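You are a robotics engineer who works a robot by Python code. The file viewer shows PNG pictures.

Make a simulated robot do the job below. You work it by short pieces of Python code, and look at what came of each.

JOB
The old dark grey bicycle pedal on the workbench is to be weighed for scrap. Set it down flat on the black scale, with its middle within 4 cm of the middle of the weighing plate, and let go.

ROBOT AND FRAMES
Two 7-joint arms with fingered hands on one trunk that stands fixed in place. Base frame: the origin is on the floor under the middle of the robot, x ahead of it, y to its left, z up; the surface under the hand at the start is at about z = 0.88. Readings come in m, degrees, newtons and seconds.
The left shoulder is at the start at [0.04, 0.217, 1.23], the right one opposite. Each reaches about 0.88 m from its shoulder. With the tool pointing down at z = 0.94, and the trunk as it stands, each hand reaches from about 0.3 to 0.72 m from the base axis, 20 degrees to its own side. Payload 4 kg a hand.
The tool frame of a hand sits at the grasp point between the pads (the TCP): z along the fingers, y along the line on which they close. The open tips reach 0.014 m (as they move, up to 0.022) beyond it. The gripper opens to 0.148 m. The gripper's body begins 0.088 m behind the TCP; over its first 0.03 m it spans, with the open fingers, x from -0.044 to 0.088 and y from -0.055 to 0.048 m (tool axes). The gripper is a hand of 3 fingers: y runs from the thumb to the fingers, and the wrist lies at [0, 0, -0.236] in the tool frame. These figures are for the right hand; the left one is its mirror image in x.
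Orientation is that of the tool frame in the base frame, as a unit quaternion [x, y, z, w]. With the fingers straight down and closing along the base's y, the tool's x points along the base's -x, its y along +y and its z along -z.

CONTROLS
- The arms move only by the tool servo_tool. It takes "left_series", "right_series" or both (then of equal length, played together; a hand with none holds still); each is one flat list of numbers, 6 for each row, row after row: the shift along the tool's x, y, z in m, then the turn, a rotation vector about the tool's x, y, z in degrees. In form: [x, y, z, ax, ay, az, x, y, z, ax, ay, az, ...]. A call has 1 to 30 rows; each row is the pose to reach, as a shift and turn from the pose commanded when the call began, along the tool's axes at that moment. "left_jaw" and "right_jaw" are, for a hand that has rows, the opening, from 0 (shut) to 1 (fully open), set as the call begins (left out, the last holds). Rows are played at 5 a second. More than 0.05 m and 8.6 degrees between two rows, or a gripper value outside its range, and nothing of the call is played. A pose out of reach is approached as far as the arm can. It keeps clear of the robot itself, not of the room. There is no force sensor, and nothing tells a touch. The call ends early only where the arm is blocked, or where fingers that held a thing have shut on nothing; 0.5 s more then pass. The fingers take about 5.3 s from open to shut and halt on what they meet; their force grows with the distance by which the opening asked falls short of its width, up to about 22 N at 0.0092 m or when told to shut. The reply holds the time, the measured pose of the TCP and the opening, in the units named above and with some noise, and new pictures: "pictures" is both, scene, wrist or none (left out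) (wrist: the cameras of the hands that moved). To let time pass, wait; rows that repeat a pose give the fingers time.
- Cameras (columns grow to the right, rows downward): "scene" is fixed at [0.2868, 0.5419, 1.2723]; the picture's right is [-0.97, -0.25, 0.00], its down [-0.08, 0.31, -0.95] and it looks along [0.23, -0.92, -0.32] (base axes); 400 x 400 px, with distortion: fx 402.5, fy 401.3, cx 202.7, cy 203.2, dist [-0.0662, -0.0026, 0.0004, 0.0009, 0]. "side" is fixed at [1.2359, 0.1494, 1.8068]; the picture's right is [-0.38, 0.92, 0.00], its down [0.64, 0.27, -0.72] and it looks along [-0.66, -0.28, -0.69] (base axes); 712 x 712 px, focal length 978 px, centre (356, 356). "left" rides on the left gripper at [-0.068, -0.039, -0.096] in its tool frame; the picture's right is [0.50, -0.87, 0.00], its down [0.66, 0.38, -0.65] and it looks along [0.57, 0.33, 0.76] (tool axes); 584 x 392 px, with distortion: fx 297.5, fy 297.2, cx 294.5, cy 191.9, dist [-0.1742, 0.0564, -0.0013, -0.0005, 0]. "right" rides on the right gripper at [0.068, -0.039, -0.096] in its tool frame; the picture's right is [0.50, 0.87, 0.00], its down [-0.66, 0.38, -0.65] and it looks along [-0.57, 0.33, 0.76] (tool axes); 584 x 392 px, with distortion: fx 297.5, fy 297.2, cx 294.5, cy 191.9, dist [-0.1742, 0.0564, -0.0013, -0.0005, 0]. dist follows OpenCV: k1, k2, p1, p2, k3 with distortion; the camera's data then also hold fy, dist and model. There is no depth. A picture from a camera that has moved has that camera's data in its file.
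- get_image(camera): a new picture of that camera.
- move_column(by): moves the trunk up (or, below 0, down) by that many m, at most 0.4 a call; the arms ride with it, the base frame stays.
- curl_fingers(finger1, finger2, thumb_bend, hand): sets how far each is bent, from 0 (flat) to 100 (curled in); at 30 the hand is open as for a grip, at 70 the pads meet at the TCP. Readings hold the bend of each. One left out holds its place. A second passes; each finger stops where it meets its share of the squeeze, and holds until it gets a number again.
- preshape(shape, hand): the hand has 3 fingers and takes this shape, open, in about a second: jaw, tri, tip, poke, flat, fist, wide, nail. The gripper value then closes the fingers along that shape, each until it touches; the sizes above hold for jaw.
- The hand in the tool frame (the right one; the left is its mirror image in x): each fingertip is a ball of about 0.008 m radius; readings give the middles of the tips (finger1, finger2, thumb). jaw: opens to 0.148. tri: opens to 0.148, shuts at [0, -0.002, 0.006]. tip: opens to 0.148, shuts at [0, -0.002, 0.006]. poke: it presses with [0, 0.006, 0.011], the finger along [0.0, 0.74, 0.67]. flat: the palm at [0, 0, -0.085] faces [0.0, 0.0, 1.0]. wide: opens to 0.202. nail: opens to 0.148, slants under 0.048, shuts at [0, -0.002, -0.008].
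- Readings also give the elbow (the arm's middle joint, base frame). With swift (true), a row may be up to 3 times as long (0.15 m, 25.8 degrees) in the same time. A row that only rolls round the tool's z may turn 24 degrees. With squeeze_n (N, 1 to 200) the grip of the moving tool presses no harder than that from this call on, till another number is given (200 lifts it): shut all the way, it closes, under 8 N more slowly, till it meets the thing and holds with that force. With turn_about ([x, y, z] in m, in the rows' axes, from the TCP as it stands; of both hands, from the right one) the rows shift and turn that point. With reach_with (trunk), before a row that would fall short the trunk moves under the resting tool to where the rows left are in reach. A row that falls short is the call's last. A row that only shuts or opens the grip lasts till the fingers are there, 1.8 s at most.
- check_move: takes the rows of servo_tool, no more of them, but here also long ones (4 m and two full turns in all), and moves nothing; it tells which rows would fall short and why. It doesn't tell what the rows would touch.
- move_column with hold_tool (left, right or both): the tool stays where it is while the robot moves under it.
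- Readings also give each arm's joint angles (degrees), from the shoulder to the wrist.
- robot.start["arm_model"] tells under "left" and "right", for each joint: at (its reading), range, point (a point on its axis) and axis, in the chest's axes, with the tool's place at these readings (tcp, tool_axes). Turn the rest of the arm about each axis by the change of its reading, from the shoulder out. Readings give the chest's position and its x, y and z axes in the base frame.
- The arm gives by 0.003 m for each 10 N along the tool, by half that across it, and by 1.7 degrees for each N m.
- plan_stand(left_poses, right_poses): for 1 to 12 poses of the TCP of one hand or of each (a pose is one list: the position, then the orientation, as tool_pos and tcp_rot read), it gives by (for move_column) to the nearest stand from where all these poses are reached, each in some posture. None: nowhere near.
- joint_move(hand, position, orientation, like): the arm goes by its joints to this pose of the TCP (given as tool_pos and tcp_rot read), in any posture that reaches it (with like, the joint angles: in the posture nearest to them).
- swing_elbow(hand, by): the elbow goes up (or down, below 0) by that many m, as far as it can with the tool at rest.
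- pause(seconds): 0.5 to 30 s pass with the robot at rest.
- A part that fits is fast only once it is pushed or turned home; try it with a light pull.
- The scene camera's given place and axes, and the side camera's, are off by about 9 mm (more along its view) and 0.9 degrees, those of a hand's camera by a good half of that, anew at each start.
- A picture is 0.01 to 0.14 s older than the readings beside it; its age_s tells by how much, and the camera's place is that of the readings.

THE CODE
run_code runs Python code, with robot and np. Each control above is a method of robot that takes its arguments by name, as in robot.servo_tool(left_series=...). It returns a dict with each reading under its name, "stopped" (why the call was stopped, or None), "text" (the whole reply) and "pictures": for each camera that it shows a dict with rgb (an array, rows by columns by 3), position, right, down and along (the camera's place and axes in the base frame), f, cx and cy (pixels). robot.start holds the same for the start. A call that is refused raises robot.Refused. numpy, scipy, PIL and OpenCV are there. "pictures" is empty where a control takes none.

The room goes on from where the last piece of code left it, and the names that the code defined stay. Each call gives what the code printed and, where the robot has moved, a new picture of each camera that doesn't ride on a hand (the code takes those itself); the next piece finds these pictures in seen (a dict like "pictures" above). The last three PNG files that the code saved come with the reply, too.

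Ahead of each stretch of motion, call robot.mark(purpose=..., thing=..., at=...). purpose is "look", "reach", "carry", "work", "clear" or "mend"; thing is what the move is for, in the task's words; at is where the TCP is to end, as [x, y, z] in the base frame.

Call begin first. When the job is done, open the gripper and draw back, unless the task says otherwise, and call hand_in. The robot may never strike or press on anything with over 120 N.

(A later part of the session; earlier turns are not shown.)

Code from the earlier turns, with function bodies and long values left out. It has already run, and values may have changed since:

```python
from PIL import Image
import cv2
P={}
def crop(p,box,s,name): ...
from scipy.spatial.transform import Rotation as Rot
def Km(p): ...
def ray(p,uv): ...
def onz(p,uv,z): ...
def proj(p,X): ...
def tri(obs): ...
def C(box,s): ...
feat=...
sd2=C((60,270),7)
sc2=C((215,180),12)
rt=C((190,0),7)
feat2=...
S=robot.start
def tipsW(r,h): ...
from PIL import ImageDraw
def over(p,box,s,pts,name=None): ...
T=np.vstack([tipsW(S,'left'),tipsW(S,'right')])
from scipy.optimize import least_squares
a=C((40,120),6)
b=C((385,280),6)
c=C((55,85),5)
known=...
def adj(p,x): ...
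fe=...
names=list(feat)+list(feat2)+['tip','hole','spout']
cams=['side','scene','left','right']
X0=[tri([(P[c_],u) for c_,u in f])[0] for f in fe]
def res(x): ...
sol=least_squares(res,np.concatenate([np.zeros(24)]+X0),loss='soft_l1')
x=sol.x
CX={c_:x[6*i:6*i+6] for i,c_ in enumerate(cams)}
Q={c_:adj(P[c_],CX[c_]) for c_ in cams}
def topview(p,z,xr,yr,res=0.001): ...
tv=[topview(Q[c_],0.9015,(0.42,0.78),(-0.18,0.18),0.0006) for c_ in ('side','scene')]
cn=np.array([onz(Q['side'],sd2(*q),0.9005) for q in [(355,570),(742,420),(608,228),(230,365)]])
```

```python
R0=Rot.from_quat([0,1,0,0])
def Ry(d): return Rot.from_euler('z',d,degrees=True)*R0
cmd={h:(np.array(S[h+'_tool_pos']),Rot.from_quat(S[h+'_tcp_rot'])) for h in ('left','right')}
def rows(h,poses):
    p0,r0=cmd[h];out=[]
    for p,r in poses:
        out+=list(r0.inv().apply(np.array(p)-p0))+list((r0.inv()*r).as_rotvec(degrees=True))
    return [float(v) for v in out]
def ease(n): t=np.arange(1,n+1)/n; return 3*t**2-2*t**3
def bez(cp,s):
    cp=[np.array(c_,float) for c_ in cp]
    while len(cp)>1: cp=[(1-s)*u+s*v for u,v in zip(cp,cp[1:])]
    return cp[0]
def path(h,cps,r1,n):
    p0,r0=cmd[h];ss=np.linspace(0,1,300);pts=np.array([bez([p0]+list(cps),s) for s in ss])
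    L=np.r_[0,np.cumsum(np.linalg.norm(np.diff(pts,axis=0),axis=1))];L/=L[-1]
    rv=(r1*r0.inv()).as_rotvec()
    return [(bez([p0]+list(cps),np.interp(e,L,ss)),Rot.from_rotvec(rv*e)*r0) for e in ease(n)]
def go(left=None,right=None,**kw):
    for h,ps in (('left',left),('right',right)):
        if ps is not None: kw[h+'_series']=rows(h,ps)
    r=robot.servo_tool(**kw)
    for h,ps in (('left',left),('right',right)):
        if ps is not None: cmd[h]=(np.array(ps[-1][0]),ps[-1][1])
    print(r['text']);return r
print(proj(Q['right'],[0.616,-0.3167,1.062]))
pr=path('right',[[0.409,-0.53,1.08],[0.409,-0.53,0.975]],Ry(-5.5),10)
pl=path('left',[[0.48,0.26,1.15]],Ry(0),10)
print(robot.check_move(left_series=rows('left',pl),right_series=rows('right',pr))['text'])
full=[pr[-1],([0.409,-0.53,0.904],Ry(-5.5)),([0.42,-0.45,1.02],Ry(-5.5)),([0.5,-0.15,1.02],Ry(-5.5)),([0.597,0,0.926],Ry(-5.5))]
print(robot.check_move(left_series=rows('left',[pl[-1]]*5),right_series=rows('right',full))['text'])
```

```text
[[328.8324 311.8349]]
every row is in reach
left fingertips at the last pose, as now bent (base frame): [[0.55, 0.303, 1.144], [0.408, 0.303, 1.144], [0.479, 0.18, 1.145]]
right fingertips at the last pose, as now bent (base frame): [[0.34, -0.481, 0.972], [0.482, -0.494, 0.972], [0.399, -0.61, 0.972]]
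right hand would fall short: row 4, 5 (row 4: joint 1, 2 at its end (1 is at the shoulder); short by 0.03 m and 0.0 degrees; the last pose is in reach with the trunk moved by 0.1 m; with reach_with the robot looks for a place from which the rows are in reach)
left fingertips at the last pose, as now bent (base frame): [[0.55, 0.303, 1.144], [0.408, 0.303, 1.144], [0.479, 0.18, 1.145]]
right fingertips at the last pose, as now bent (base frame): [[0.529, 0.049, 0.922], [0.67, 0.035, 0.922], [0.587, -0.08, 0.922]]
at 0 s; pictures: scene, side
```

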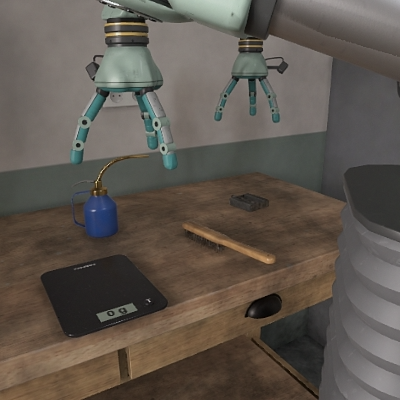

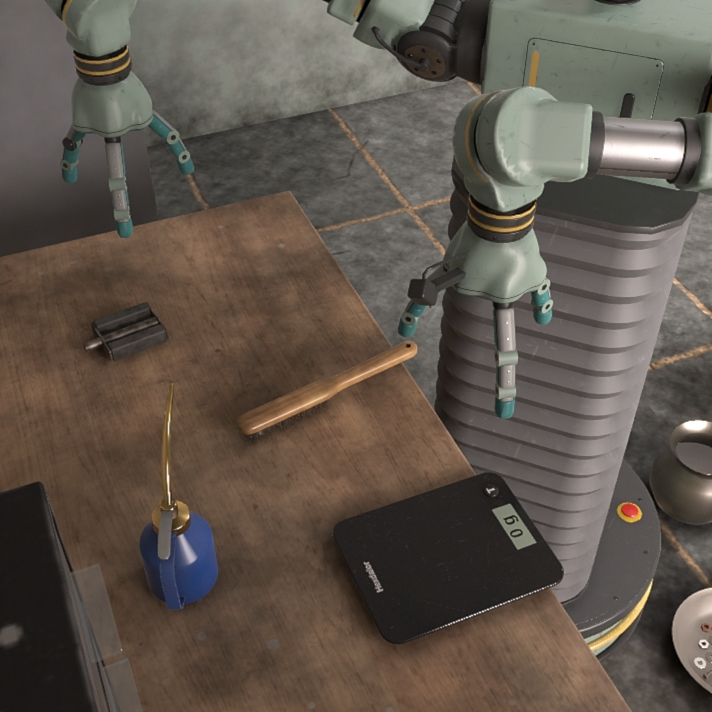

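```python
AM=S['arm_model'];cp_=np.array(S['chest position']);cA=np.array(S['chest axes']).T
def fk(h,q,dz=0):
    m=AM[h];R=np.eye(3);t=np.zeros(3);pts=[]
    for i in range(7):
        p=np.array(m['point'][i]);ax=np.array(m['axis'][i]);ax=ax/np.linalg.norm(ax)
        pts.append(R@p+t)
        Ri=Rot.from_rotvec(ax*np.radians(q[i]-m['at'][i])).as_matrix()
        t=R@(p-Ri@p)+t;R=R@Ri
    o=cp_+[0,0,dz]
    return cA@(R@np.array(m['tcp'])+t)+o,Rot.from_matrix(cA@R@np.array(m['tool_axes']).T),np.array(pts)@cA.T+o
print(fk('right',S['right_joint angles']))
def ik(h,p,r,q0,dz=0,w=0.002):
    rg=np.array(AM[h]['range'])
    def f(q):
        a,b,_=fk(h,q,dz);return np.r_[(a-p)*100,(b*r.inv()).as_rotvec()*30,(q-q0)*w]
    s=least_squares(f,np.clip(q0,rg[:,0]+3.1,rg[:,1]-3.1),bounds=(rg[:,0]+3,rg[:,1]-3))
    return s.x,np.linalg.norm(s.fun[:6]),fk(h,s.x,dz)[2][3]
rng=np.random.default_rng(0);rg=np.array(AM['right']['range'])
for p in ([0.409,-0.53,0.904],[0.597,0,0.926]):
    print(p);L=[]
    for k in range(30):
        q,e,el=ik('right',np.array(p),Ry(-5.5),rng.uniform(rg[:,0],rg[:,1]))
        if e<0.05 and q[5]>0:L.append((q,el))
    for q,el in sorted(L,key=lambda t:t[1][2]):print(np.round(q),el)
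for yaw in (-5.5,30,55):
  for mid in ([0.5,-0.15,1.0],[0.56,-0.15,0.98]):
    full=[pr[-1],([0.409,-0.53,0.904],Ry(-5.5)),([0.43,-0.45,1.0],Ry(-5.5)),(mid,Ry(yaw*.7)),([0.597,0,0.926],Ry(yaw))]
    print(yaw,mid,robot.check_move(left_series=rows('left',[pl[-1]]*5),right_series=rows('right',full))['text'].split('\n')[0])
print(robot.plan_stand(right_poses=[list(p)+list(r.as_quat()) for p,r in full])['text'])
```

```text
(array([ 0.405 , -0.4844,  1.1465]), Rotation.from_matrix(array([[-1.    ,  0.0008,  0.0047],
                            [ 0.0008,  1.    , -0.0008],
                            [-0.0047, -0.0008, -1.    ]])), array([[ 0.0404, -0.1448,  1.2303],
       [ 0.0404, -0.215 ,  1.2302],
       [ 0.058 , -0.3117,  1.2786],
       [ 0.1288, -0.5324,  1.3905],
       [ 0.2223, -0.5345,  1.3968],
       [ 0.4038, -0.4841,  1.3822],
       [ 0.4041, -0.4842,  1.3272]]))
[0.409, -0.53, 0.904]
[ 54.   7.  62.  92.  58. 161. -55.] [ 0.3393 -0.283   1.0294]
[ 54.   7.  62.  92.  58. 161. -55.] [ 0.3393 -0.283   1.0295]
[  24.   64.  -12.   92. -161.  130.   56.] [ 0.1347 -0.5393  1.088 ]
[  26.   68.  -20.   92. -152.  122.   63.] [ 0.1319 -0.5487  1.1096]
[  31.   71.  -29.   92. -144.  115.   69.] [ 0.131  -0.5555  1.1295]
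[ 90.   3. 107.  92.  66.  87. -25.] [ 0.4037 -0.2622  1.2192]
[ -63.  107.   37.   92. -103.   74.   89.] [ 0.1607 -0.5594  1.2644]
[ 117.   73. -144.   92. -103.   73.   89.] [ 0.1612 -0.5592  1.2652]
[ -62.  107.   35.   92. -103.   73.   89.] [ 0.1615 -0.559   1.2661]
[-54. 112.  21.  92. -94.  65.  90.] [ 0.176  -0.5496  1.2927]
[114.  19. 139.  92.  43.  44.   2.] [ 0.3604 -0.3497  1.3476]
[-54. 144. -21.  92. -12.  30.  51.] [ 0.2917 -0.4383  1.3761]
[0.597, 0, 0.926]
[ 58. -20.  -7.  54. 111. 152.  50.] [ 0.3462 -0.0866  1.0743]
[ 58. -20.  -7.  54. 111. 152.  50.] [ 0.3462 -0.0866  1.0744]
[ 64.  -6. -40.  54. 161. 141.  80.] [ 0.375  -0.1551  1.0932]
[ 64.  -6. -40.  54. 161. 141.  80.] [ 0.375  -0.1551  1.0932]
[ 64.  -6. -40.  54. 161. 141.  80.] [ 0.375  -0.1551  1.0932]
[ 64.  -6. -40.  54. 161. 141.  80.] [ 0.375  -0.155   1.0933]
[  80.    2.  -83.   54. -137.  109.  112.] [ 0.4016 -0.1995  1.1705]
[  93.    0. -113.   54.  -99.   87.  121.] [ 0.406  -0.19    1.2355]
[  93.    0. -114.   54.  -98.   86.  121.] [ 0.4059 -0.1894  1.2369]
[ 103.   -8. -144.   54.  -59.   68.  117.] [ 0.3959 -0.1471  1.288 ]
-5.5 [0.5, -0.15, 1.0] right hand would fall short: row 4, 5 (row 4: joint 1, 2 at its end (1 is at the shoulder); short by 0.038 m and 0.0 degrees; the last pose is in reach with the trunk moved by 0.1 m; with reach_with the robot looks for a place from which the rows are in reach)
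-5.5 [0.56, -0.15, 0.98] right hand would fall short: row 4, 5 (row 4: joint 1, 2 at its end (1 is at the shoulder); short by 0.083 m and 0.0 degrees; the last pose is in reach with the trunk moved by 0.1 m; with reach_with the robot looks for a place from which the rows are in reach)
30 [0.5, -0.15, 1.0] right hand would fall short: row 4, 5 (row 4: joint 1, 2 at its end (1 is at the shoulder); short by 0.038 m and 3.0 degrees; the last pose is in reach with the trunk moved by 0.1 m; with reach_with the robot looks for a place from which the rows are in reach)
30 [0.56, -0.15, 0.98] right hand would fall short: row 4, 5 (row 4: joint 1, 2 at its end (1 is at the shoulder); short by 0.083 m and 7.0 degrees; the last pose is in reach with the trunk moved by 0.1 m; with reach_with the robot looks for a place from which the rows are in reach)
55 [0.5, -0.15, 1.0] right hand would fall short: row 4, 5 (row 4: joint 1, 2 at its end (1 is at the shoulder); short by 0.038 m and 5.0 degrees; the last pose is in reach with the trunk moved by 0.1 m; with reach_with the robot looks for a place from which the rows are in reach)
55 [0.56, -0.15, 0.98] right hand would fall short: row 4, 5 (row 4: joint 1, 2 at its end (1 is at the shoulder); short by 0.083 m and 11.0 degrees; the last pose is in reach with the trunk moved by 0.1 m; with reach_with the robot looks for a place from which the rows are in reach)
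by: None
at 0 s; pictures: scene, side
```

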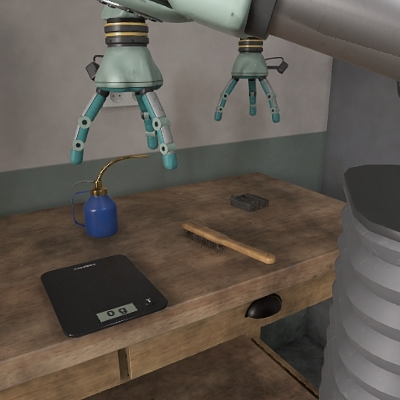

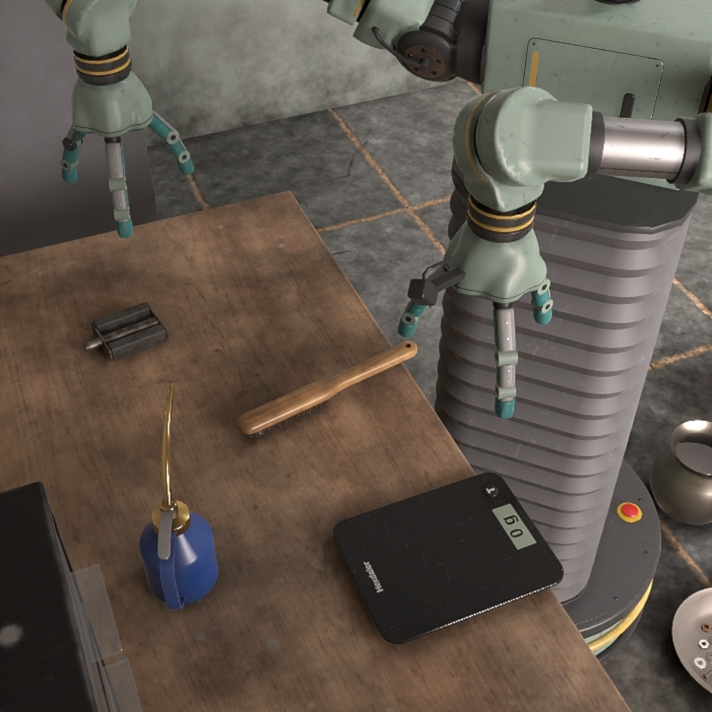

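```python
off=np.array(S['right_tool_pos'])-fk('right',S['right_joint angles'])[0]
q0=np.array(S['right_joint angles'])
def ik3(p,r,j3,qi):
    def f(q):
        a,b,_=fk('right',q);return np.r_[(a+off-p)*100,(b*r.inv()).as_rotvec()*30,(q[2]-j3)*.3]
    return least_squares(f,qi).x
for z in (0.975,1.0):
  qi=np.array([31,71,-29,92,-144,115,69.])
  for j3 in (-20,-30,-40,-50,-60,-75,-90,-110):
    qi=ik3(np.array([0.409,-0.53,z]),Ry(-5.5),j3,qi)
    tr=[fk('right',q0+(qi-q0)*s) for s in np.linspace(0,1,21)]
    tp=np.array([t[0]+off for t in tr]);tilt=max(np.degrees(np.arccos(-t[1].as_matrix()[2,2])) for t in tr)
    print(z,np.round(qi),'elbow',tr[-1][2][3],'min',tp.min(0),'max',tp.max(0),'tilt',round(tilt))
e=np.array([0.70,0.713,0]);n=np.array([0.713,-0.70,0]);o=np.array([-0.003,-0.478,0.88])
for u in [(0,216),(255,172),(345,203)]:
    X=onz(Q['scene'],np.array(u,float),0.879);print(X,(X-o)@e,(X-o)@n)
for dep in (0.65,0.7,0.75):
    c0,v=ray(Q['scene'],np.array([329.,120]));t=(dep-(c0-o)@n)/(v@n);X=c0+v*t;print('cabinet side',dep,X,(X-o)@e)
```

```text
code10:13: RuntimeWarning: invalid value encountered in arccos
  tp=np.array([t[0]+off for t in tr]);tilt=max(np.degrees(np.arccos(-t[1].as_matrix()[2,2])) for t in tr)
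0.975 [  35.   71.  -20.   96. -156.  137.   57.] elbow [ 0.1371 -0.5569  1.1405] min [ 0.3488 -0.5853  0.975 ] max [ 0.4097 -0.4887  1.1414] tilt 2
0.975 [  40.   75.  -30.   96. -147.  128.   64.] elbow [ 0.1327 -0.563   1.1619] min [ 0.3485 -0.5831  0.975 ] max [ 0.4097 -0.4887  1.1414] tilt 1
0.975 [  47.   77.  -40.   96. -140.  122.   68.] elbow [ 0.1305 -0.5663  1.1781] min [ 0.3463 -0.5831  0.975 ] max [ 0.4097 -0.4887  1.1414] tilt 2
0.975 [  55.   79.  -50.   96. -136.  118.   71.] elbow [ 0.1293 -0.5683  1.1908] min [ 0.3431 -0.5843  0.975 ] max [ 0.4097 -0.4887  1.1414] tilt 3
0.975 [  63.   80.  -60.   96. -132.  114.   73.] elbow [ 0.1287 -0.5695  1.2014] min [ 0.3394 -0.5856  0.975 ] max [ 0.4097 -0.4887  1.1414] tilt 4
0.975 [  75.   81.  -75.   96. -128.  110.   75.] elbow [ 0.1285 -0.5704  1.2147] min [ 0.3338 -0.5875  0.9743] max [ 0.4097 -0.4887  1.1414] tilt 5
0.975 [  88.   81.  -90.   96. -124.  106.   77.] elbow [ 0.1288 -0.5706  1.2267] min [ 0.3286 -0.5887  0.9716] max [ 0.4097 -0.4887  1.1414] tilt 7
0.975 [ 105.   80. -110.   96. -120.  101.   79.] elbow [ 0.1298 -0.5702  1.2428] min [ 0.3228 -0.589   0.965 ] max [ 0.4097 -0.4887  1.1414] tilt 9
1.0 [  39.   71.  -20.   96. -161.  144.   51.] elbow [ 0.1428 -0.557   1.1475] min [ 0.3444 -0.5868  1.    ] max [ 0.4097 -0.4887  1.1414] tilt 2
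1.0 [  44.   75.  -30.   96. -150.  135.   60.] elbow [ 0.137  -0.563   1.1684] min [ 0.345  -0.5833  1.    ] max [ 0.4097 -0.4887  1.1414] tilt 1
1.0 [  51.   77.  -40.   96. -143.  128.   64.] elbow [ 0.1337 -0.5664  1.1845] min [ 0.3432 -0.5828  1.    ] max [ 0.4097 -0.4887  1.1414] tilt 2
1.0 [  59.   79.  -50.   96. -138.  124.   68.] elbow [ 0.1317 -0.5683  1.1971] min [ 0.3403 -0.5835  1.    ] max [ 0.4097 -0.4887  1.1414] tilt 3
1.0 [  67.   80.  -60.   96. -134.  120.   70.] elbow [ 0.1304 -0.5695  1.2075] min [ 0.3369 -0.5845  0.9992] max [ 0.4097 -0.4887  1.1414] tilt 4
1.0 [  79.   81.  -75.   96. -130.  116.   72.] elbow [ 0.1292 -0.5704  1.2208] min [ 0.3317 -0.5861  0.9968] max [ 0.4097 -0.4887  1.1414] tilt 5
1.0 [  92.   81.  -90.   96. -126.  112.   75.] elbow [ 0.1287 -0.5706  1.2327] min [ 0.3266 -0.5871  0.9927] max [ 0.4097 -0.4887  1.1414] tilt 7
1.0 [ 109.   80. -110.   96. -121.  107.   77.] elbow [ 0.1286 -0.5702  1.2489] min [ 0.3213 -0.5872  0.9846] max [ 0.4097 -0.4887  1.1414] tilt 10
[ 1.0588 -0.3079  0.879 ] 0.8645431351633647 0.6380123095277622
[ 0.4339 -0.9     0.879 ] 0.004956904603930296 0.6069105369297513
[ 0.1402 -0.6094  0.879 ] 0.006576904856496933 0.19408326999526562
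cabinet side 0.65 [ 0.1664 -1.234   1.0323] -0.4204918934582413
cabinet side 0.7 [ 0.1617 -1.3103  1.0223] -0.47811200172686386
cabinet side 0.75 [ 0.157  -1.3865  1.0123] -0.5357321099954866
at 0 s; pictures: none, as the robot has not moved
```

```python
robot.mark(purpose='reach',thing='old dark grey bicycle pedal',at=[0.409,-0.53,0.904])
pg=np.array([0.409,-0.53,0.98])
r=robot.joint_move(hand='right',position=list(pg),orientation=list(Ry(-5.5).as_quat()),like=[63,80,-60,96,-132,114,73])
print(r['text']);cmd['right']=(pg,Ry(-5.5))
p1=robot.get_image(camera='right')['pictures']['right'];q1=adj(p1,CX['right'])
over(q1,(0,0,584,392),2,cn,'c1.png')
over(q1,(170,10,420,210),4,cn,'c2.png')
```

```text
time: 4.5
left_tool_pos: [0.5165, -0.0046, 1.1422]
left_tcp_rot: [0.0, 1.0, 0.001, -0.001]
left_gripper_width: 0.1478
left_shape: jaw
left_bend: [30.0, 30.0, 30.0]
left_fingertips: [[-0.0708, 0.0406, 0.0051], [0.0712, 0.0409, 0.0062], [0.0003, -0.0827, 0.0055]]
left_joint angles: [109.7, 9.3, -93.5, 77.8, -109.2, 115.0, -59.6]
left_elbow: [0.3843, 0.243, 1.351]
right_tool_pos: [0.4081, -0.5291, 0.9794]
right_tcp_rot: [0.048, 0.999, 0.002, -0.001]
right_gripper_width: 0.1477
right_shape: jaw
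right_bend: [30.0, 30.0, 30.0]
right_fingertips: [[0.0712, 0.0408, 0.0064], [-0.0709, 0.0409, 0.0063], [-0.0005, -0.0823, 0.0062]]
right_joint angles: [62.1, 79.5, -58.7, 96.1, -132.9, 115.5, 72.2]
right_elbow: [0.1268, -0.5706, 1.2029]
trunk travel left (down, up): [-0.4, 0.105]
chest position: [0.0054, -0.0011, 1.2295]
chest axes: [[1.0, 0.0, -0.0041], [0.0, 1.0, 0.0022], [0.0041, -0.0022, 1.0]]
at 4 s; pictures: scene, side, c1.png, c2.png
```

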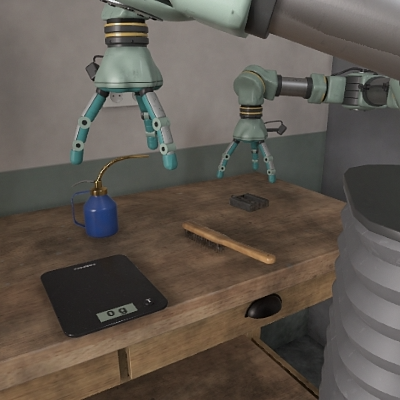

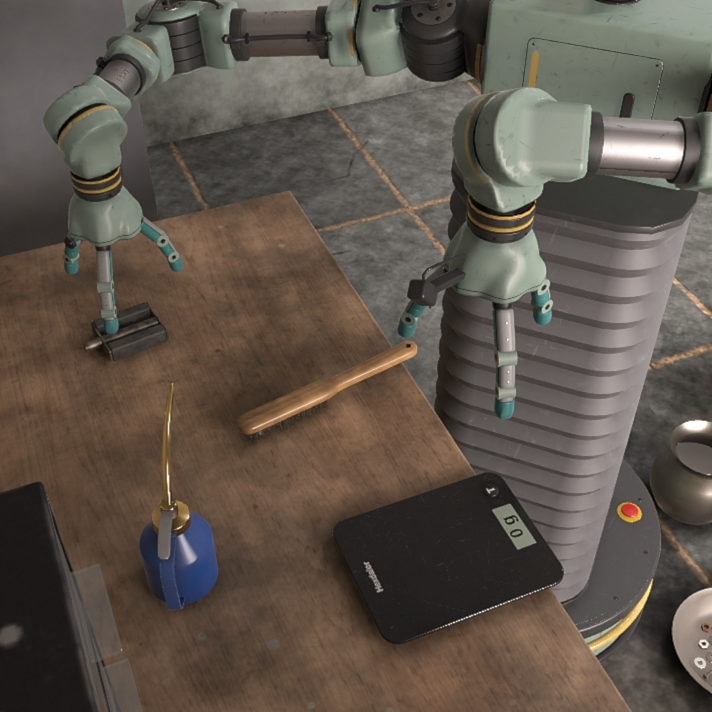

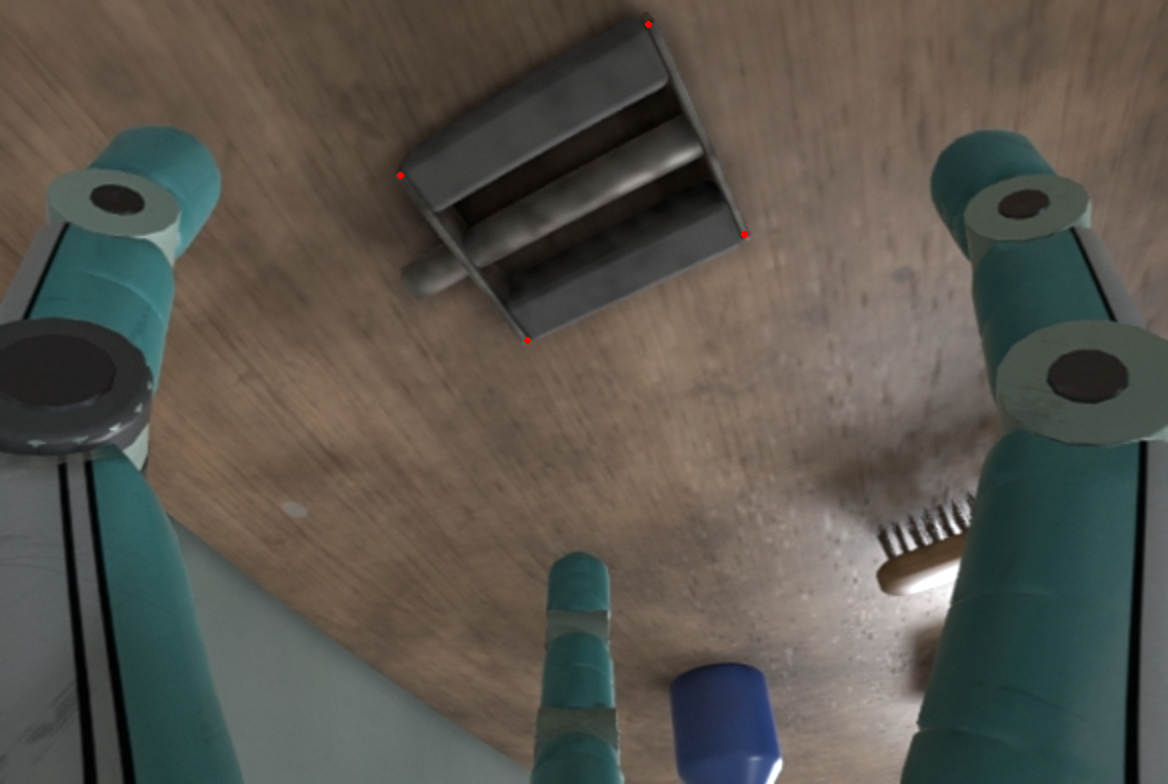

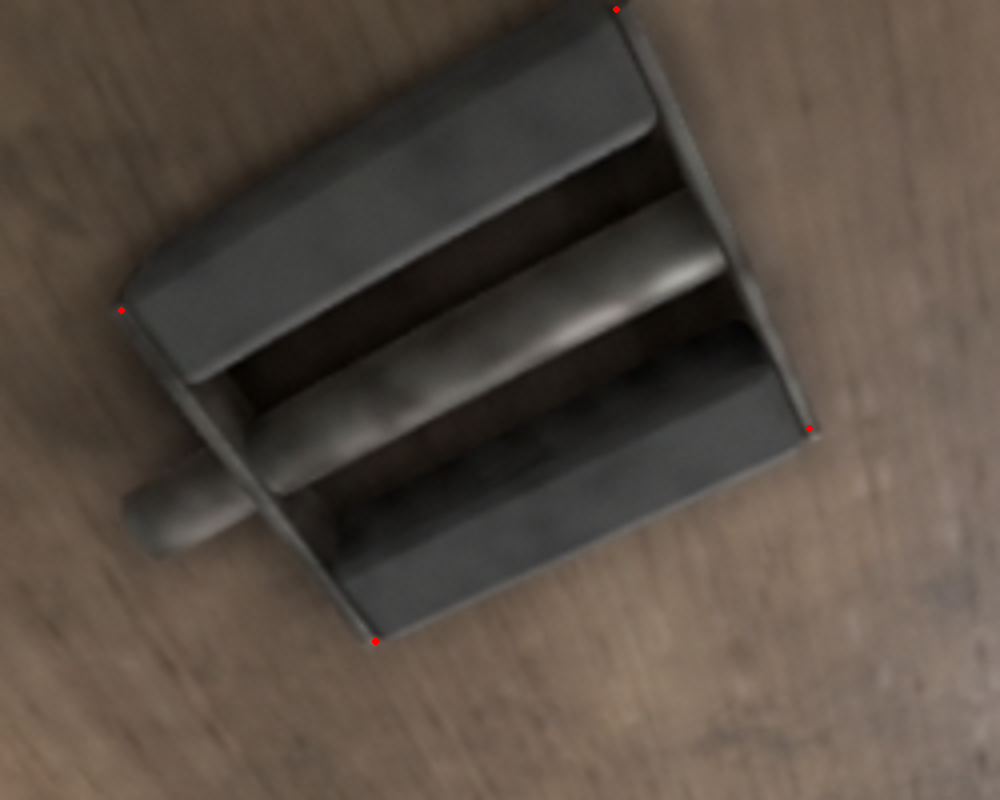

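```python
def crop2(p,box,s,g=2.0):
    im=Image.fromarray(np.clip(p['rgb'].astype(float)*g,0,255).astype(np.uint8)).crop(box); return im.resize((im.width*s,im.height*s),Image.BICUBIC)
def avg(cam,n=6):
    ps=[robot.get_image(camera=cam)['pictures'][cam] for _ in range(n)]
    p=dict(ps[0]);p['rgb']=np.mean([q['rgb'] for q in ps],0).astype(np.uint8);return p
crop2(p1,(310,0,400,130),8).save('c1.png')
crop2(avg('scene',3),(222,185,278,218),16,3).save('c2.png')
k=C((170,10),4)
for nm,u1,u0,us in [('A',k(374,643),rt(330,470),sd2(355,570)),('B',k(817,436),rt(812,243),sd2(742,420)),('D',k(116,308),rt(98,38),sd2(230,365))]:
    print(nm,tri([(q1,u1),(Q['right'],u0),(Q['side'],us)]))
pl=path('left',[[0.48,0.26,1.15]],Ry(0),10)
for yaw in (-5.5,-15,20):
    full=[([0.409,-0.53,0.904],Ry(-5.5)),([0.42,-0.48,1.0],Ry(-5.5)),([0.46,-0.3,1.01],Ry(-5.5)),([0.53,-0.12,1.0],Ry(yaw)),([0.597,0,0.96],Ry(yaw)),([0.597,0,0.926],Ry(yaw)),([0.597,0,1.0],Ry(yaw))]
    print(yaw,robot.check_move(left_series=rows('left',[pl[-1]]*7),right_series=rows('right',full))['text'].split('\n')[0])
```

```text
A (array([ 0.4631, -0.5256,  0.9007]), [array([ 0. , -0.2]), array([0.3, 0. ]), array([-0.2, -0. ])])
B (array([ 0.3966, -0.4776,  0.9013]), [array([-0.4, -0.3]), array([-0.3,  0.2]), array([ 0.5, -0.1])])
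D (array([ 0.4211, -0.5819,  0.9001]), [array([ 0.7, -0.5]), array([-0.1,  0.2]), array([-0.1, -0.1])])
-5.5 every row is in reach
-15 every row is in reach
20 every row is in reach
at 4 s; pictures: scene, side, c1.png, c2.png
```

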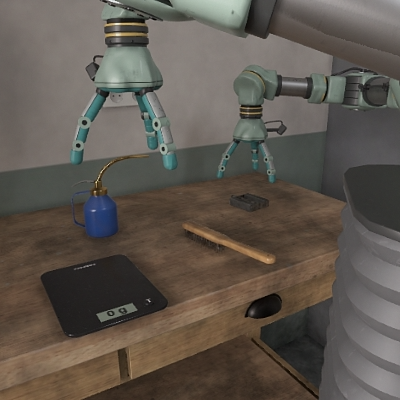

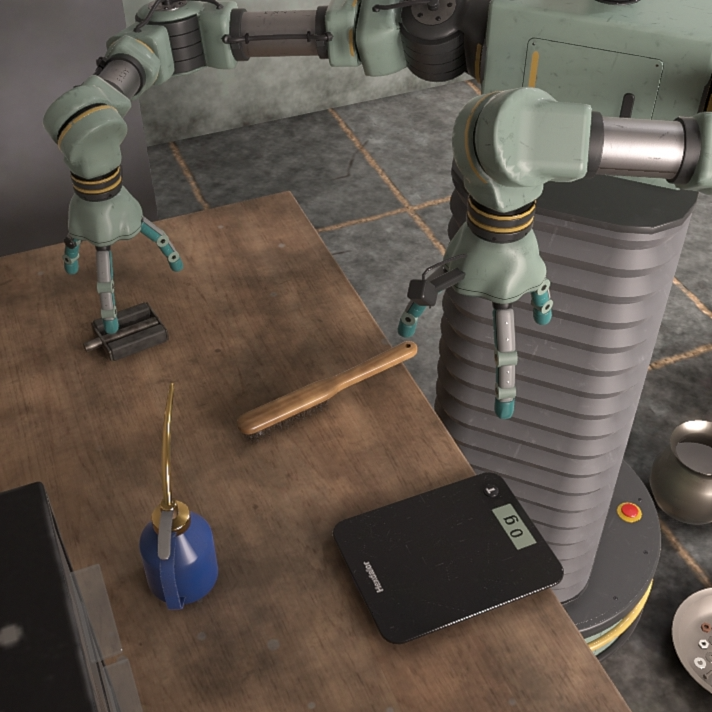

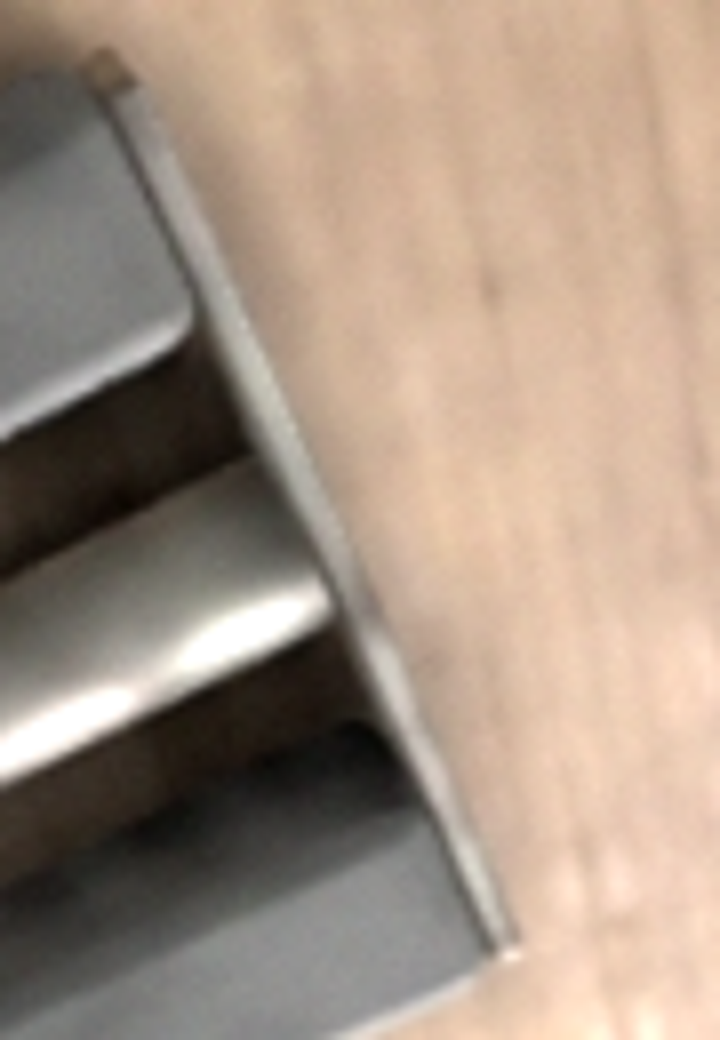

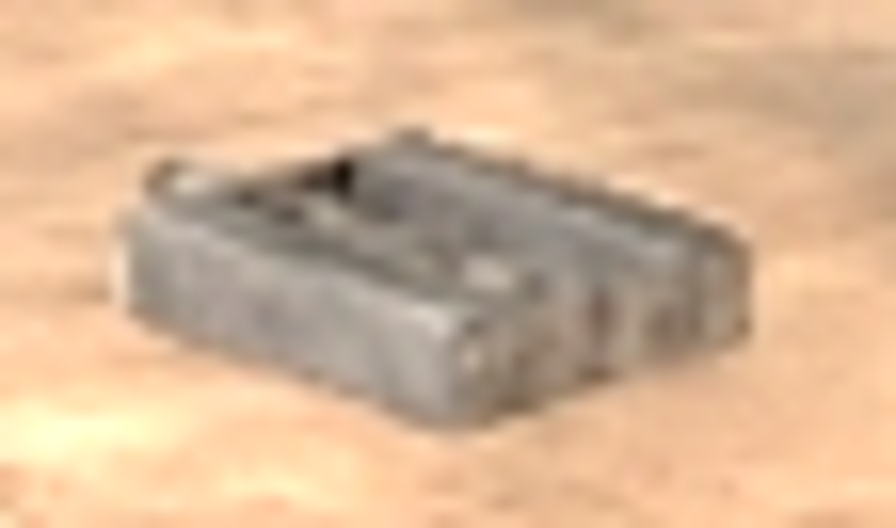

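```python
g=np.array([0.4092,-0.530,0.904])
robot.mark(purpose='reach',thing='old dark grey bicycle pedal',at=list(g))
r=go(right=path('right',[g],Ry(-6),7),right_jaw=0.76)
assert r['stopped'] is None and np.linalg.norm(np.array(r['right_tool_pos'])-g)<0.003
r=go(right=[(g,Ry(-6))],right_jaw=0.0,pictures='wrist')
p2=r['pictures']['right'];q2=adj(p2,CX['right'])
over(q2,(0,0,584,392),2,cn,'c1.png')
print(tipsW(r,'right'))
```

```text
time: 6.4
left_tool_pos: [0.5162, -0.0043, 1.1421]
left_tcp_rot: [0.0, 1.0, 0.001, -0.001]
left_gripper_width: 0.1478
left_shape: jaw
left_bend: [30.0, 30.0, 30.0]
left_fingertips: [[-0.0708, 0.0406, 0.0051], [0.0712, 0.0409, 0.0062], [0.0003, -0.0827, 0.0055]]
left_joint angles: [109.7, 9.1, -93.5, 77.5, -109.2, 115.0, -59.6]
left_elbow: [0.3852, 0.2461, 1.3563]
right_tool_pos: [0.4094, -0.5305, 0.9115]
right_tcp_rot: [0.054, 0.998, 0.007, -0.011]
right_gripper_width: 0.1105
right_shape: jaw
right_bend: [39.0, 40.0, 40.0]
right_fingertips: [[0.057, 0.0321, 0.0061], [-0.0557, 0.032, 0.0058], [0.0, -0.0647, 0.006]]
right_joint angles: [53.0, 77.2, -59.1, 92.1, -129.2, 103.4, 76.9]
right_elbow: [0.1345, -0.5701, 1.1807]
right joints allow a turn about the tool's z of: [110.0, -250.0]
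trunk travel left (down, up): [-0.4, 0.105]
chest position: [0.0037, -0.0018, 1.2295]
chest axes: [[1.0, 0.0001, -0.0035], [-0.0001, 1.0, 0.001], [0.0035, -0.001, 1.0]]
Traceback (most recent call last):
  File "code13", line 5, in <module>
    assert r['stopped'] is None and np.linalg.norm(np.array(r['right_tool_pos'])-g)<0.003
           ^^^^^^^^^^^^^^^^^^^^^^^^^^^^^^^^^^^^^^^^^^^^^^^^^^^^^^^^^^^^^^^^^^^^^^^^^^^^^^
AssertionError
at 6 s; pictures: scene, side
```

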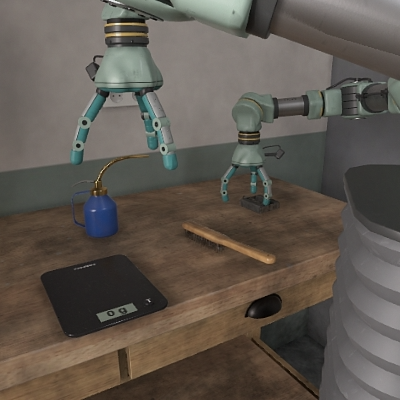

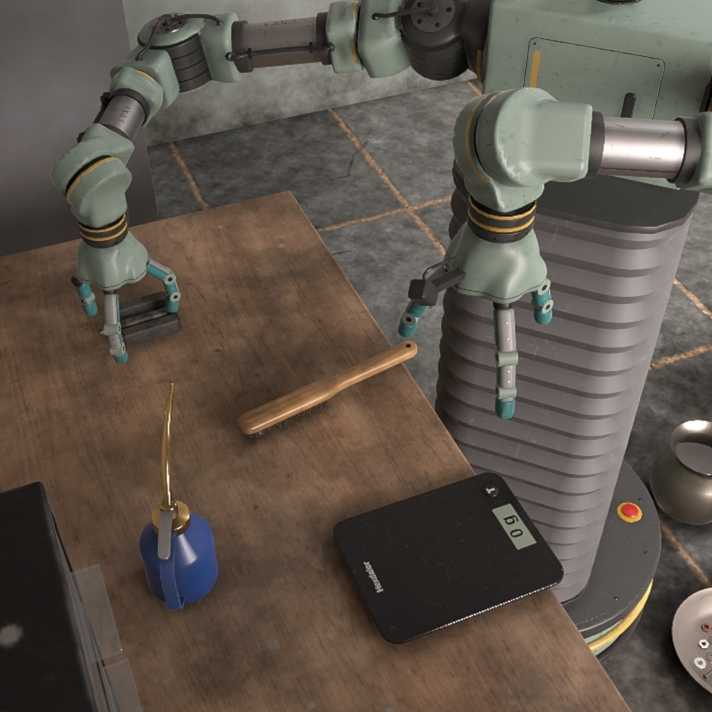

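```python
rr=robot.get_image(camera='right');print(rr['text'])
p2=rr['pictures']['right'];q2=adj(p2,CX['right'])
over(q2,(0,0,584,392),2,cn,'c1.png')
qs=adj(seen['side'],CX['side']);qc=adj(seen['scene'],CX['scene'])
over(qs,(60,260,210,390),7,cn,'c2.png')
over(qc,(210,165,295,225),12,cn,'c3.png')
print(tipsW(r,'right'),r['stopped'])
```

```text
taken
[[ 0.3561 -0.4924  0.9071]
 [ 0.4681 -0.5046  0.9048]
 [ 0.4023 -0.5947  0.9047]] None
at 6 s; pictures: c1.png, c2.png, c3.png
```

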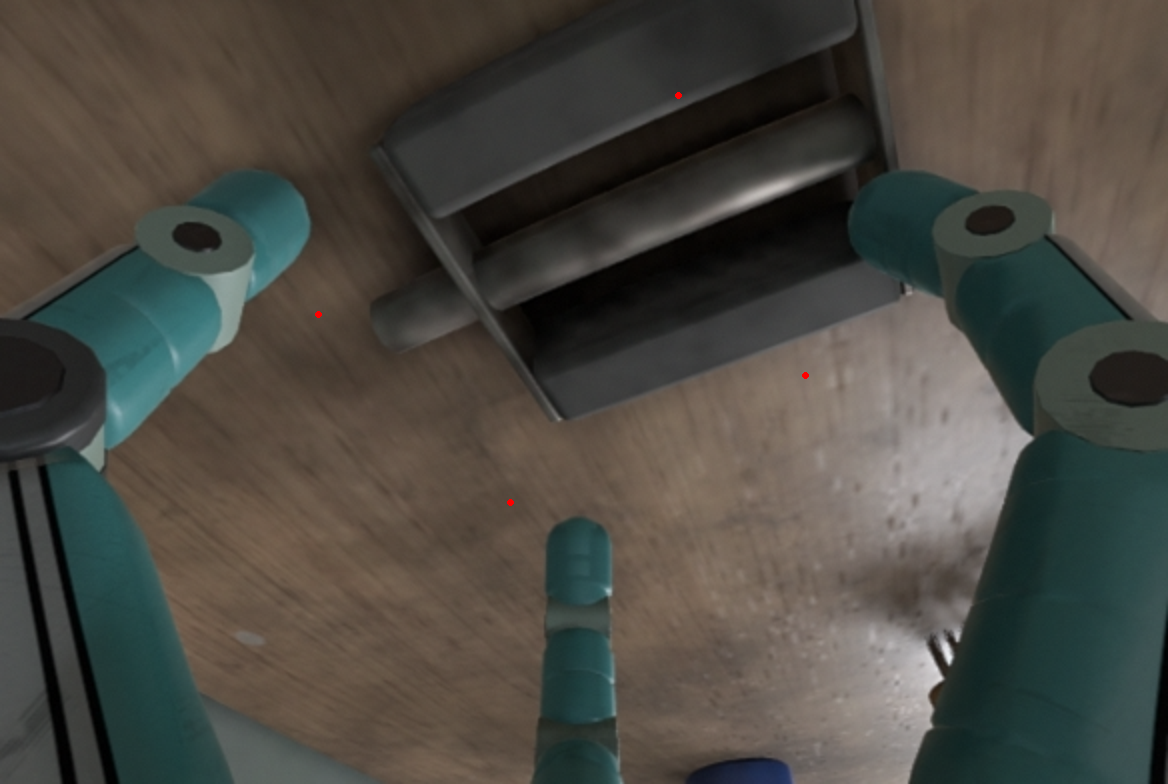

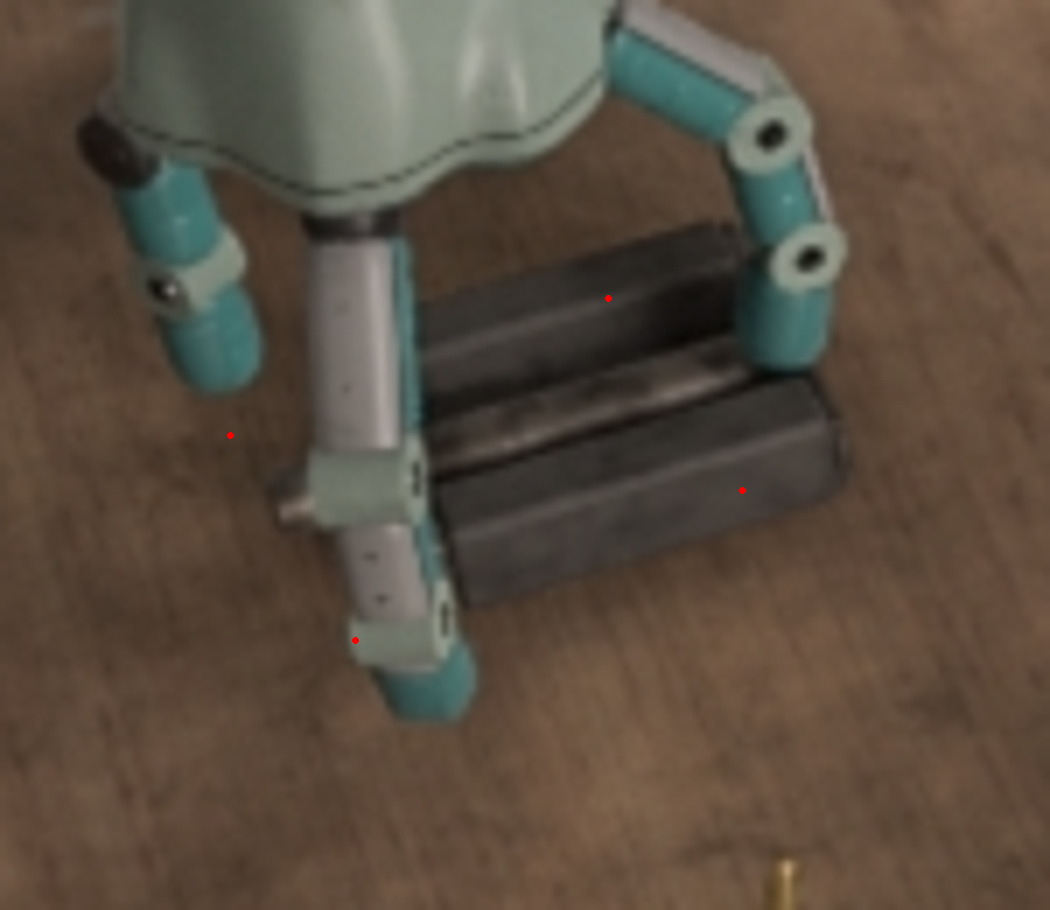

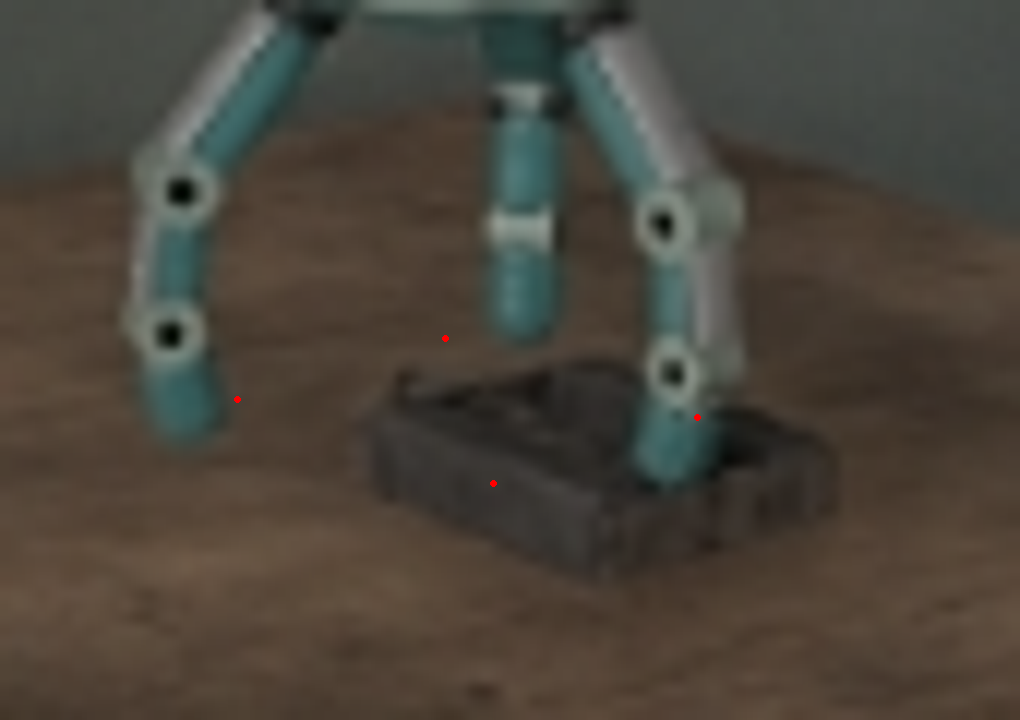

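```python
h=C((0,0),2);s_=C((60,260),7);c_=C((210,165),12)
A=tri([(q2,h(556,421)),(qs,s_(452,540)),(qc,c_(370,432))]);B=tri([(q2,h(912,293)),(qs,s_(838,412)),(qc,c_(605,508))])
print(A,B)
A=onz(q2,h(556,421),.9005);B=onz(q2,h(912,293),.9005);D=onz(q2,h(369,151),.9005);Cc=onz(qs,s_(730,222),.9005)
print(A,B,Cc,D,(B+D)/2,(A+Cc)/2)
print(np.linalg.norm(A-B),np.linalg.norm(A-D),np.degrees(np.arctan2(*(A-B)[1::-1])),np.degrees(np.arctan2(*(A-D)[1::-1]))-90)
```

```text
(array([ 0.431 , -0.5242,  0.8976]), [array([ 1.7, -2.9]), array([0.1, 1.5]), array([ 0.1, -0.9])]) (array([ 0.3696, -0.4712,  0.9005]), [array([-2.5,  0.9]), array([0.7, 0.8]), array([ 0.4, -0.4])])
[ 0.4305 -0.5252  0.9005] [ 0.3688 -0.4704  0.9005] [ 0.3253 -0.5233  0.9005] [ 0.3843 -0.5781  0.9005] [ 0.3766 -0.5242  0.9005] [ 0.3779 -0.5243  0.9005]
0.08252021105063989 0.07020321221778728 -41.60584943495151 -41.14840658297136
at 6 s; pictures: none, as the robot has not moved
```

```python
g=np.array([0.377,-0.5242,0.897])
robot.mark(purpose='mend',thing='old dark grey bicycle pedal',at=[0.377,-0.5242,0.926])
r=go(right=path('right',[[0.4092,-0.53,0.932],[0.405,-0.529,0.934],[0.377,-0.5242,0.926]],Ry(-11.4),5),pictures='wrist')
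p3=r['pictures']['right'];q3=adj(p3,CX['right'])
cn2=np.array([A,B,Cc,D])
over(q3,(0,0,584,392),2,cn2,'c1.png')
```

```text
time: 8.0
left_tool_pos: [0.5164, -0.0048, 1.1424]
left_tcp_rot: [0.0, 1.0, 0.001, -0.001]
left_gripper_width: 0.1478
left_shape: jaw
left_bend: [30.0, 30.0, 30.0]
left_fingertips: [[-0.0708, 0.0406, 0.0051], [0.0712, 0.0409, 0.0062], [0.0003, -0.0827, 0.0055]]
left_joint angles: [109.8, 9.2, -93.5, 77.7, -109.2, 115.1, -59.6]
left_elbow: [0.3837, 0.246, 1.3506]
right_tool_pos: [0.3771, -0.5231, 0.9263]
right_tcp_rot: [0.101, 0.995, 0.0, -0.001]
right_gripper_width: 0.1117
right_shape: jaw
right_bend: [40.0, 40.0, 40.0]
right_fingertips: [[0.0554, 0.0319, 0.0066], [-0.0557, 0.032, 0.0058], [-0.0004, -0.0652, 0.0051]]
right_joint angles: [49.8, 83.5, -57.6, 102.2, -126.8, 100.3, 88.3]
right_elbow: [0.1013, -0.5789, 1.1992]
right joints allow a turn about the tool's z of: [80.0, -260.0]
trunk travel left (down, up): [-0.4, 0.105]
chest position: [0.0058, -0.0022, 1.2284]
chest axes: [[1.0, 0.0, -0.0041], [0.0, 1.0, 0.0022], [0.0041, -0.0022, 1.0]]
at 8 s; pictures: scene, side, c1.png
```

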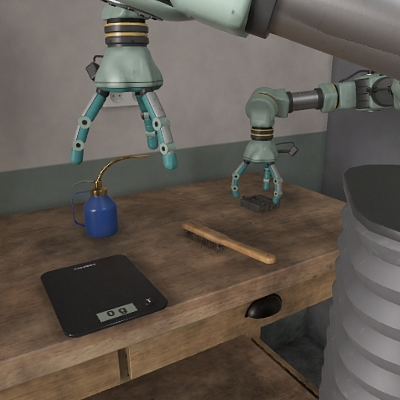

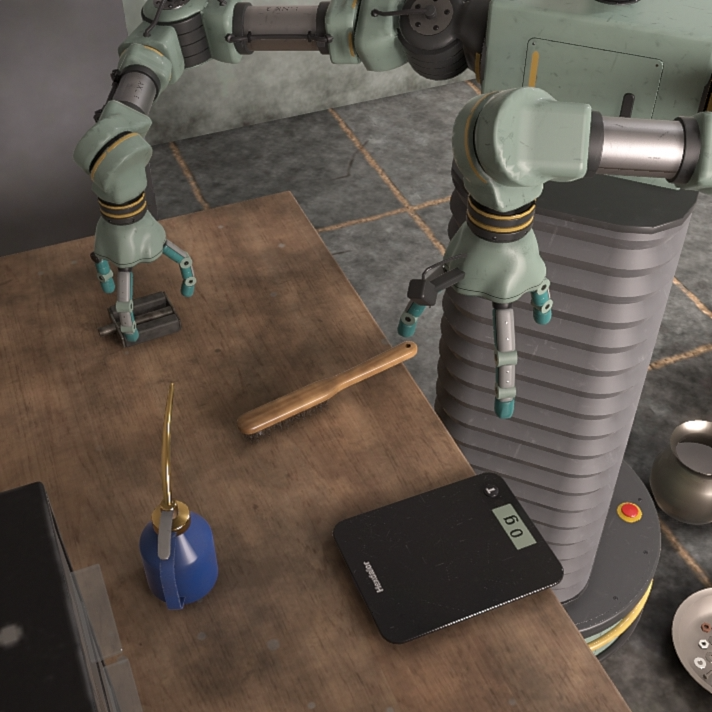

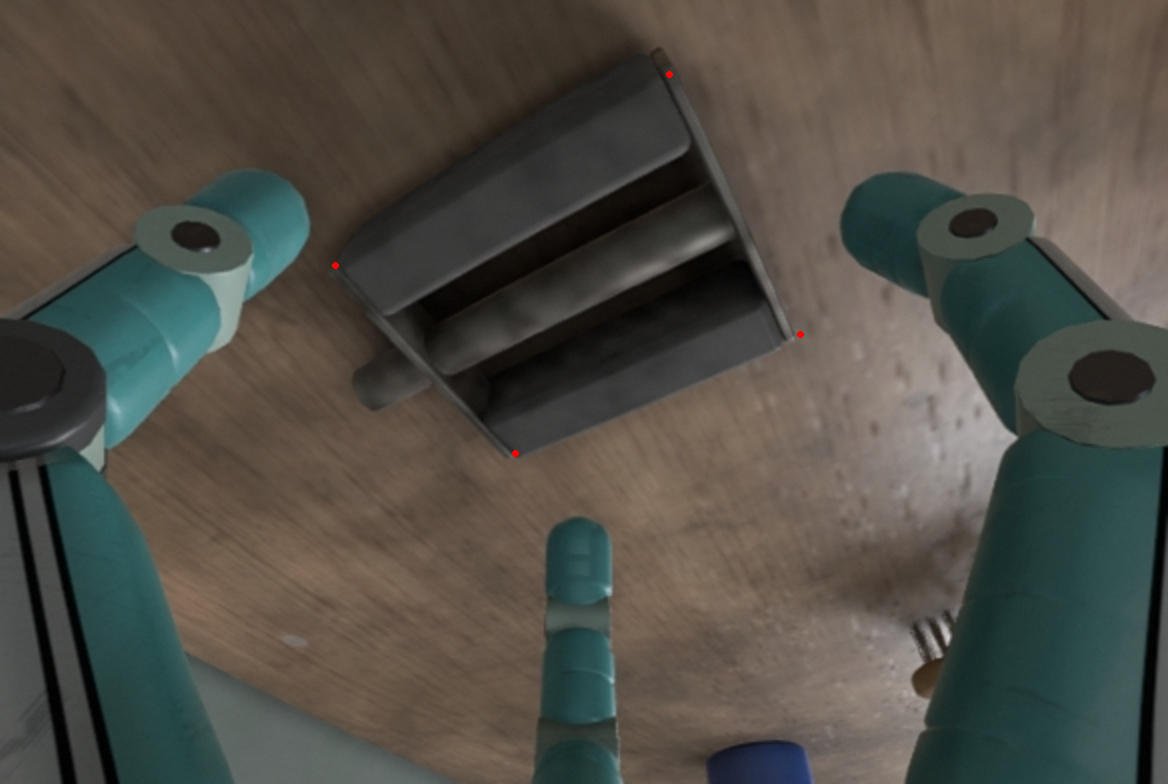

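```python
g=np.array([0.377,-0.5245,0.896])
robot.mark(purpose='reach',thing='old dark grey bicycle pedal',at=list(g))
r=go(right=path('right',[g],Ry(-11.4),4))
assert r['stopped'] is None and np.linalg.norm(np.array(r['right_tool_pos'])-g)<0.003
r=go(right=[(g,Ry(-11.4))],right_jaw=0.0,pictures='wrist')
p4=r['pictures']['right'];q4=adj(p4,CX['right']);rg4=r
over(q4,(0,0,584,392),2,cn2,'c1.png')
print(tipsW(r,'right'))
```

```text
time: 9.4
left_tool_pos: [0.5162, -0.0047, 1.1425]
left_tcp_rot: [0.0, 1.0, 0.001, -0.001]
left_gripper_width: 0.1478
left_shape: jaw
left_bend: [30.0, 30.0, 30.0]
left_fingertips: [[-0.0708, 0.0406, 0.0051], [0.0712, 0.0409, 0.0062], [0.0003, -0.0827, 0.0055]]
left_joint angles: [109.8, 9.3, -93.4, 77.8, -109.2, 115.1, -59.5]
left_elbow: [0.3837, 0.246, 1.3506]
right_tool_pos: [0.3766, -0.5256, 0.8959]
right_tcp_rot: [0.101, 0.995, 0.0, -0.002]
right_gripper_width: 0.1117
right_shape: jaw
right_bend: [40.0, 40.0, 40.0]
right_fingertips: [[0.0554, 0.0319, 0.0066], [-0.0557, 0.032, 0.0058], [-0.0004, -0.0652, 0.0051]]
right_joint angles: [46.4, 82.4, -58.6, 100.7, -126.1, 94.8, 90.5]
right_elbow: [0.1032, -0.5739, 1.1897]
right joints allow a turn about the tool's z of: [80.0, -260.0]
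trunk travel left (down, up): [-0.4, 0.105]
chest position: [0.0057, -0.0022, 1.2284]
chest axes: [[1.0, 0.0, -0.004], [0.0, 1.0, 0.0022], [0.004, -0.0022, 1.0]]
time: 11.4
left_tool_pos: [0.5162, -0.0048, 1.1425]
left_tcp_rot: [0.0, 1.0, 0.001, -0.001]
left_gripper_width: 0.1478
left_shape: jaw
left_bend: [30.0, 30.0, 30.0]
left_fingertips: [[-0.0708, 0.0406, 0.0051], [0.0712, 0.0409, 0.0062], [0.0003, -0.0827, 0.0055]]
left_joint angles: [109.8, 9.3, -93.5, 77.8, -109.2, 115.1, -59.6]
left_elbow: [0.3837, 0.246, 1.3506]
right_tool_pos: [0.3765, -0.5255, 0.8957]
right_tcp_rot: [0.101, 0.995, 0.0, -0.001]
right_gripper_width: 0.0814
right_shape: jaw
right_bend: [48.0, 50.0, 47.0]
right_fingertips: [[0.0427, 0.0245, 0.0055], [-0.0401, 0.0239, 0.006], [-0.0002, -0.0495, 0.0063]]
right_joint angles: [46.4, 82.4, -58.7, 100.8, -126.2, 94.7, 90.6]
right_elbow: [0.1032, -0.5739, 1.1897]
right joints allow a turn about the tool's z of: [80.0, -260.0]
trunk travel left (down, up): [-0.4, 0.105]
chest position: [0.0057, -0.0022, 1.2284]
chest axes: [[1.0, 0.0, -0.004], [0.0, 1.0, 0.0022], [0.004, -0.0022, 1.0]]
[[ 0.3396 -0.4929  0.8903]
 [ 0.4206 -0.5101  0.8896]
 [ 0.3667 -0.574   0.8894]]
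at 11 s; pictures: scene, side, c1.png
```

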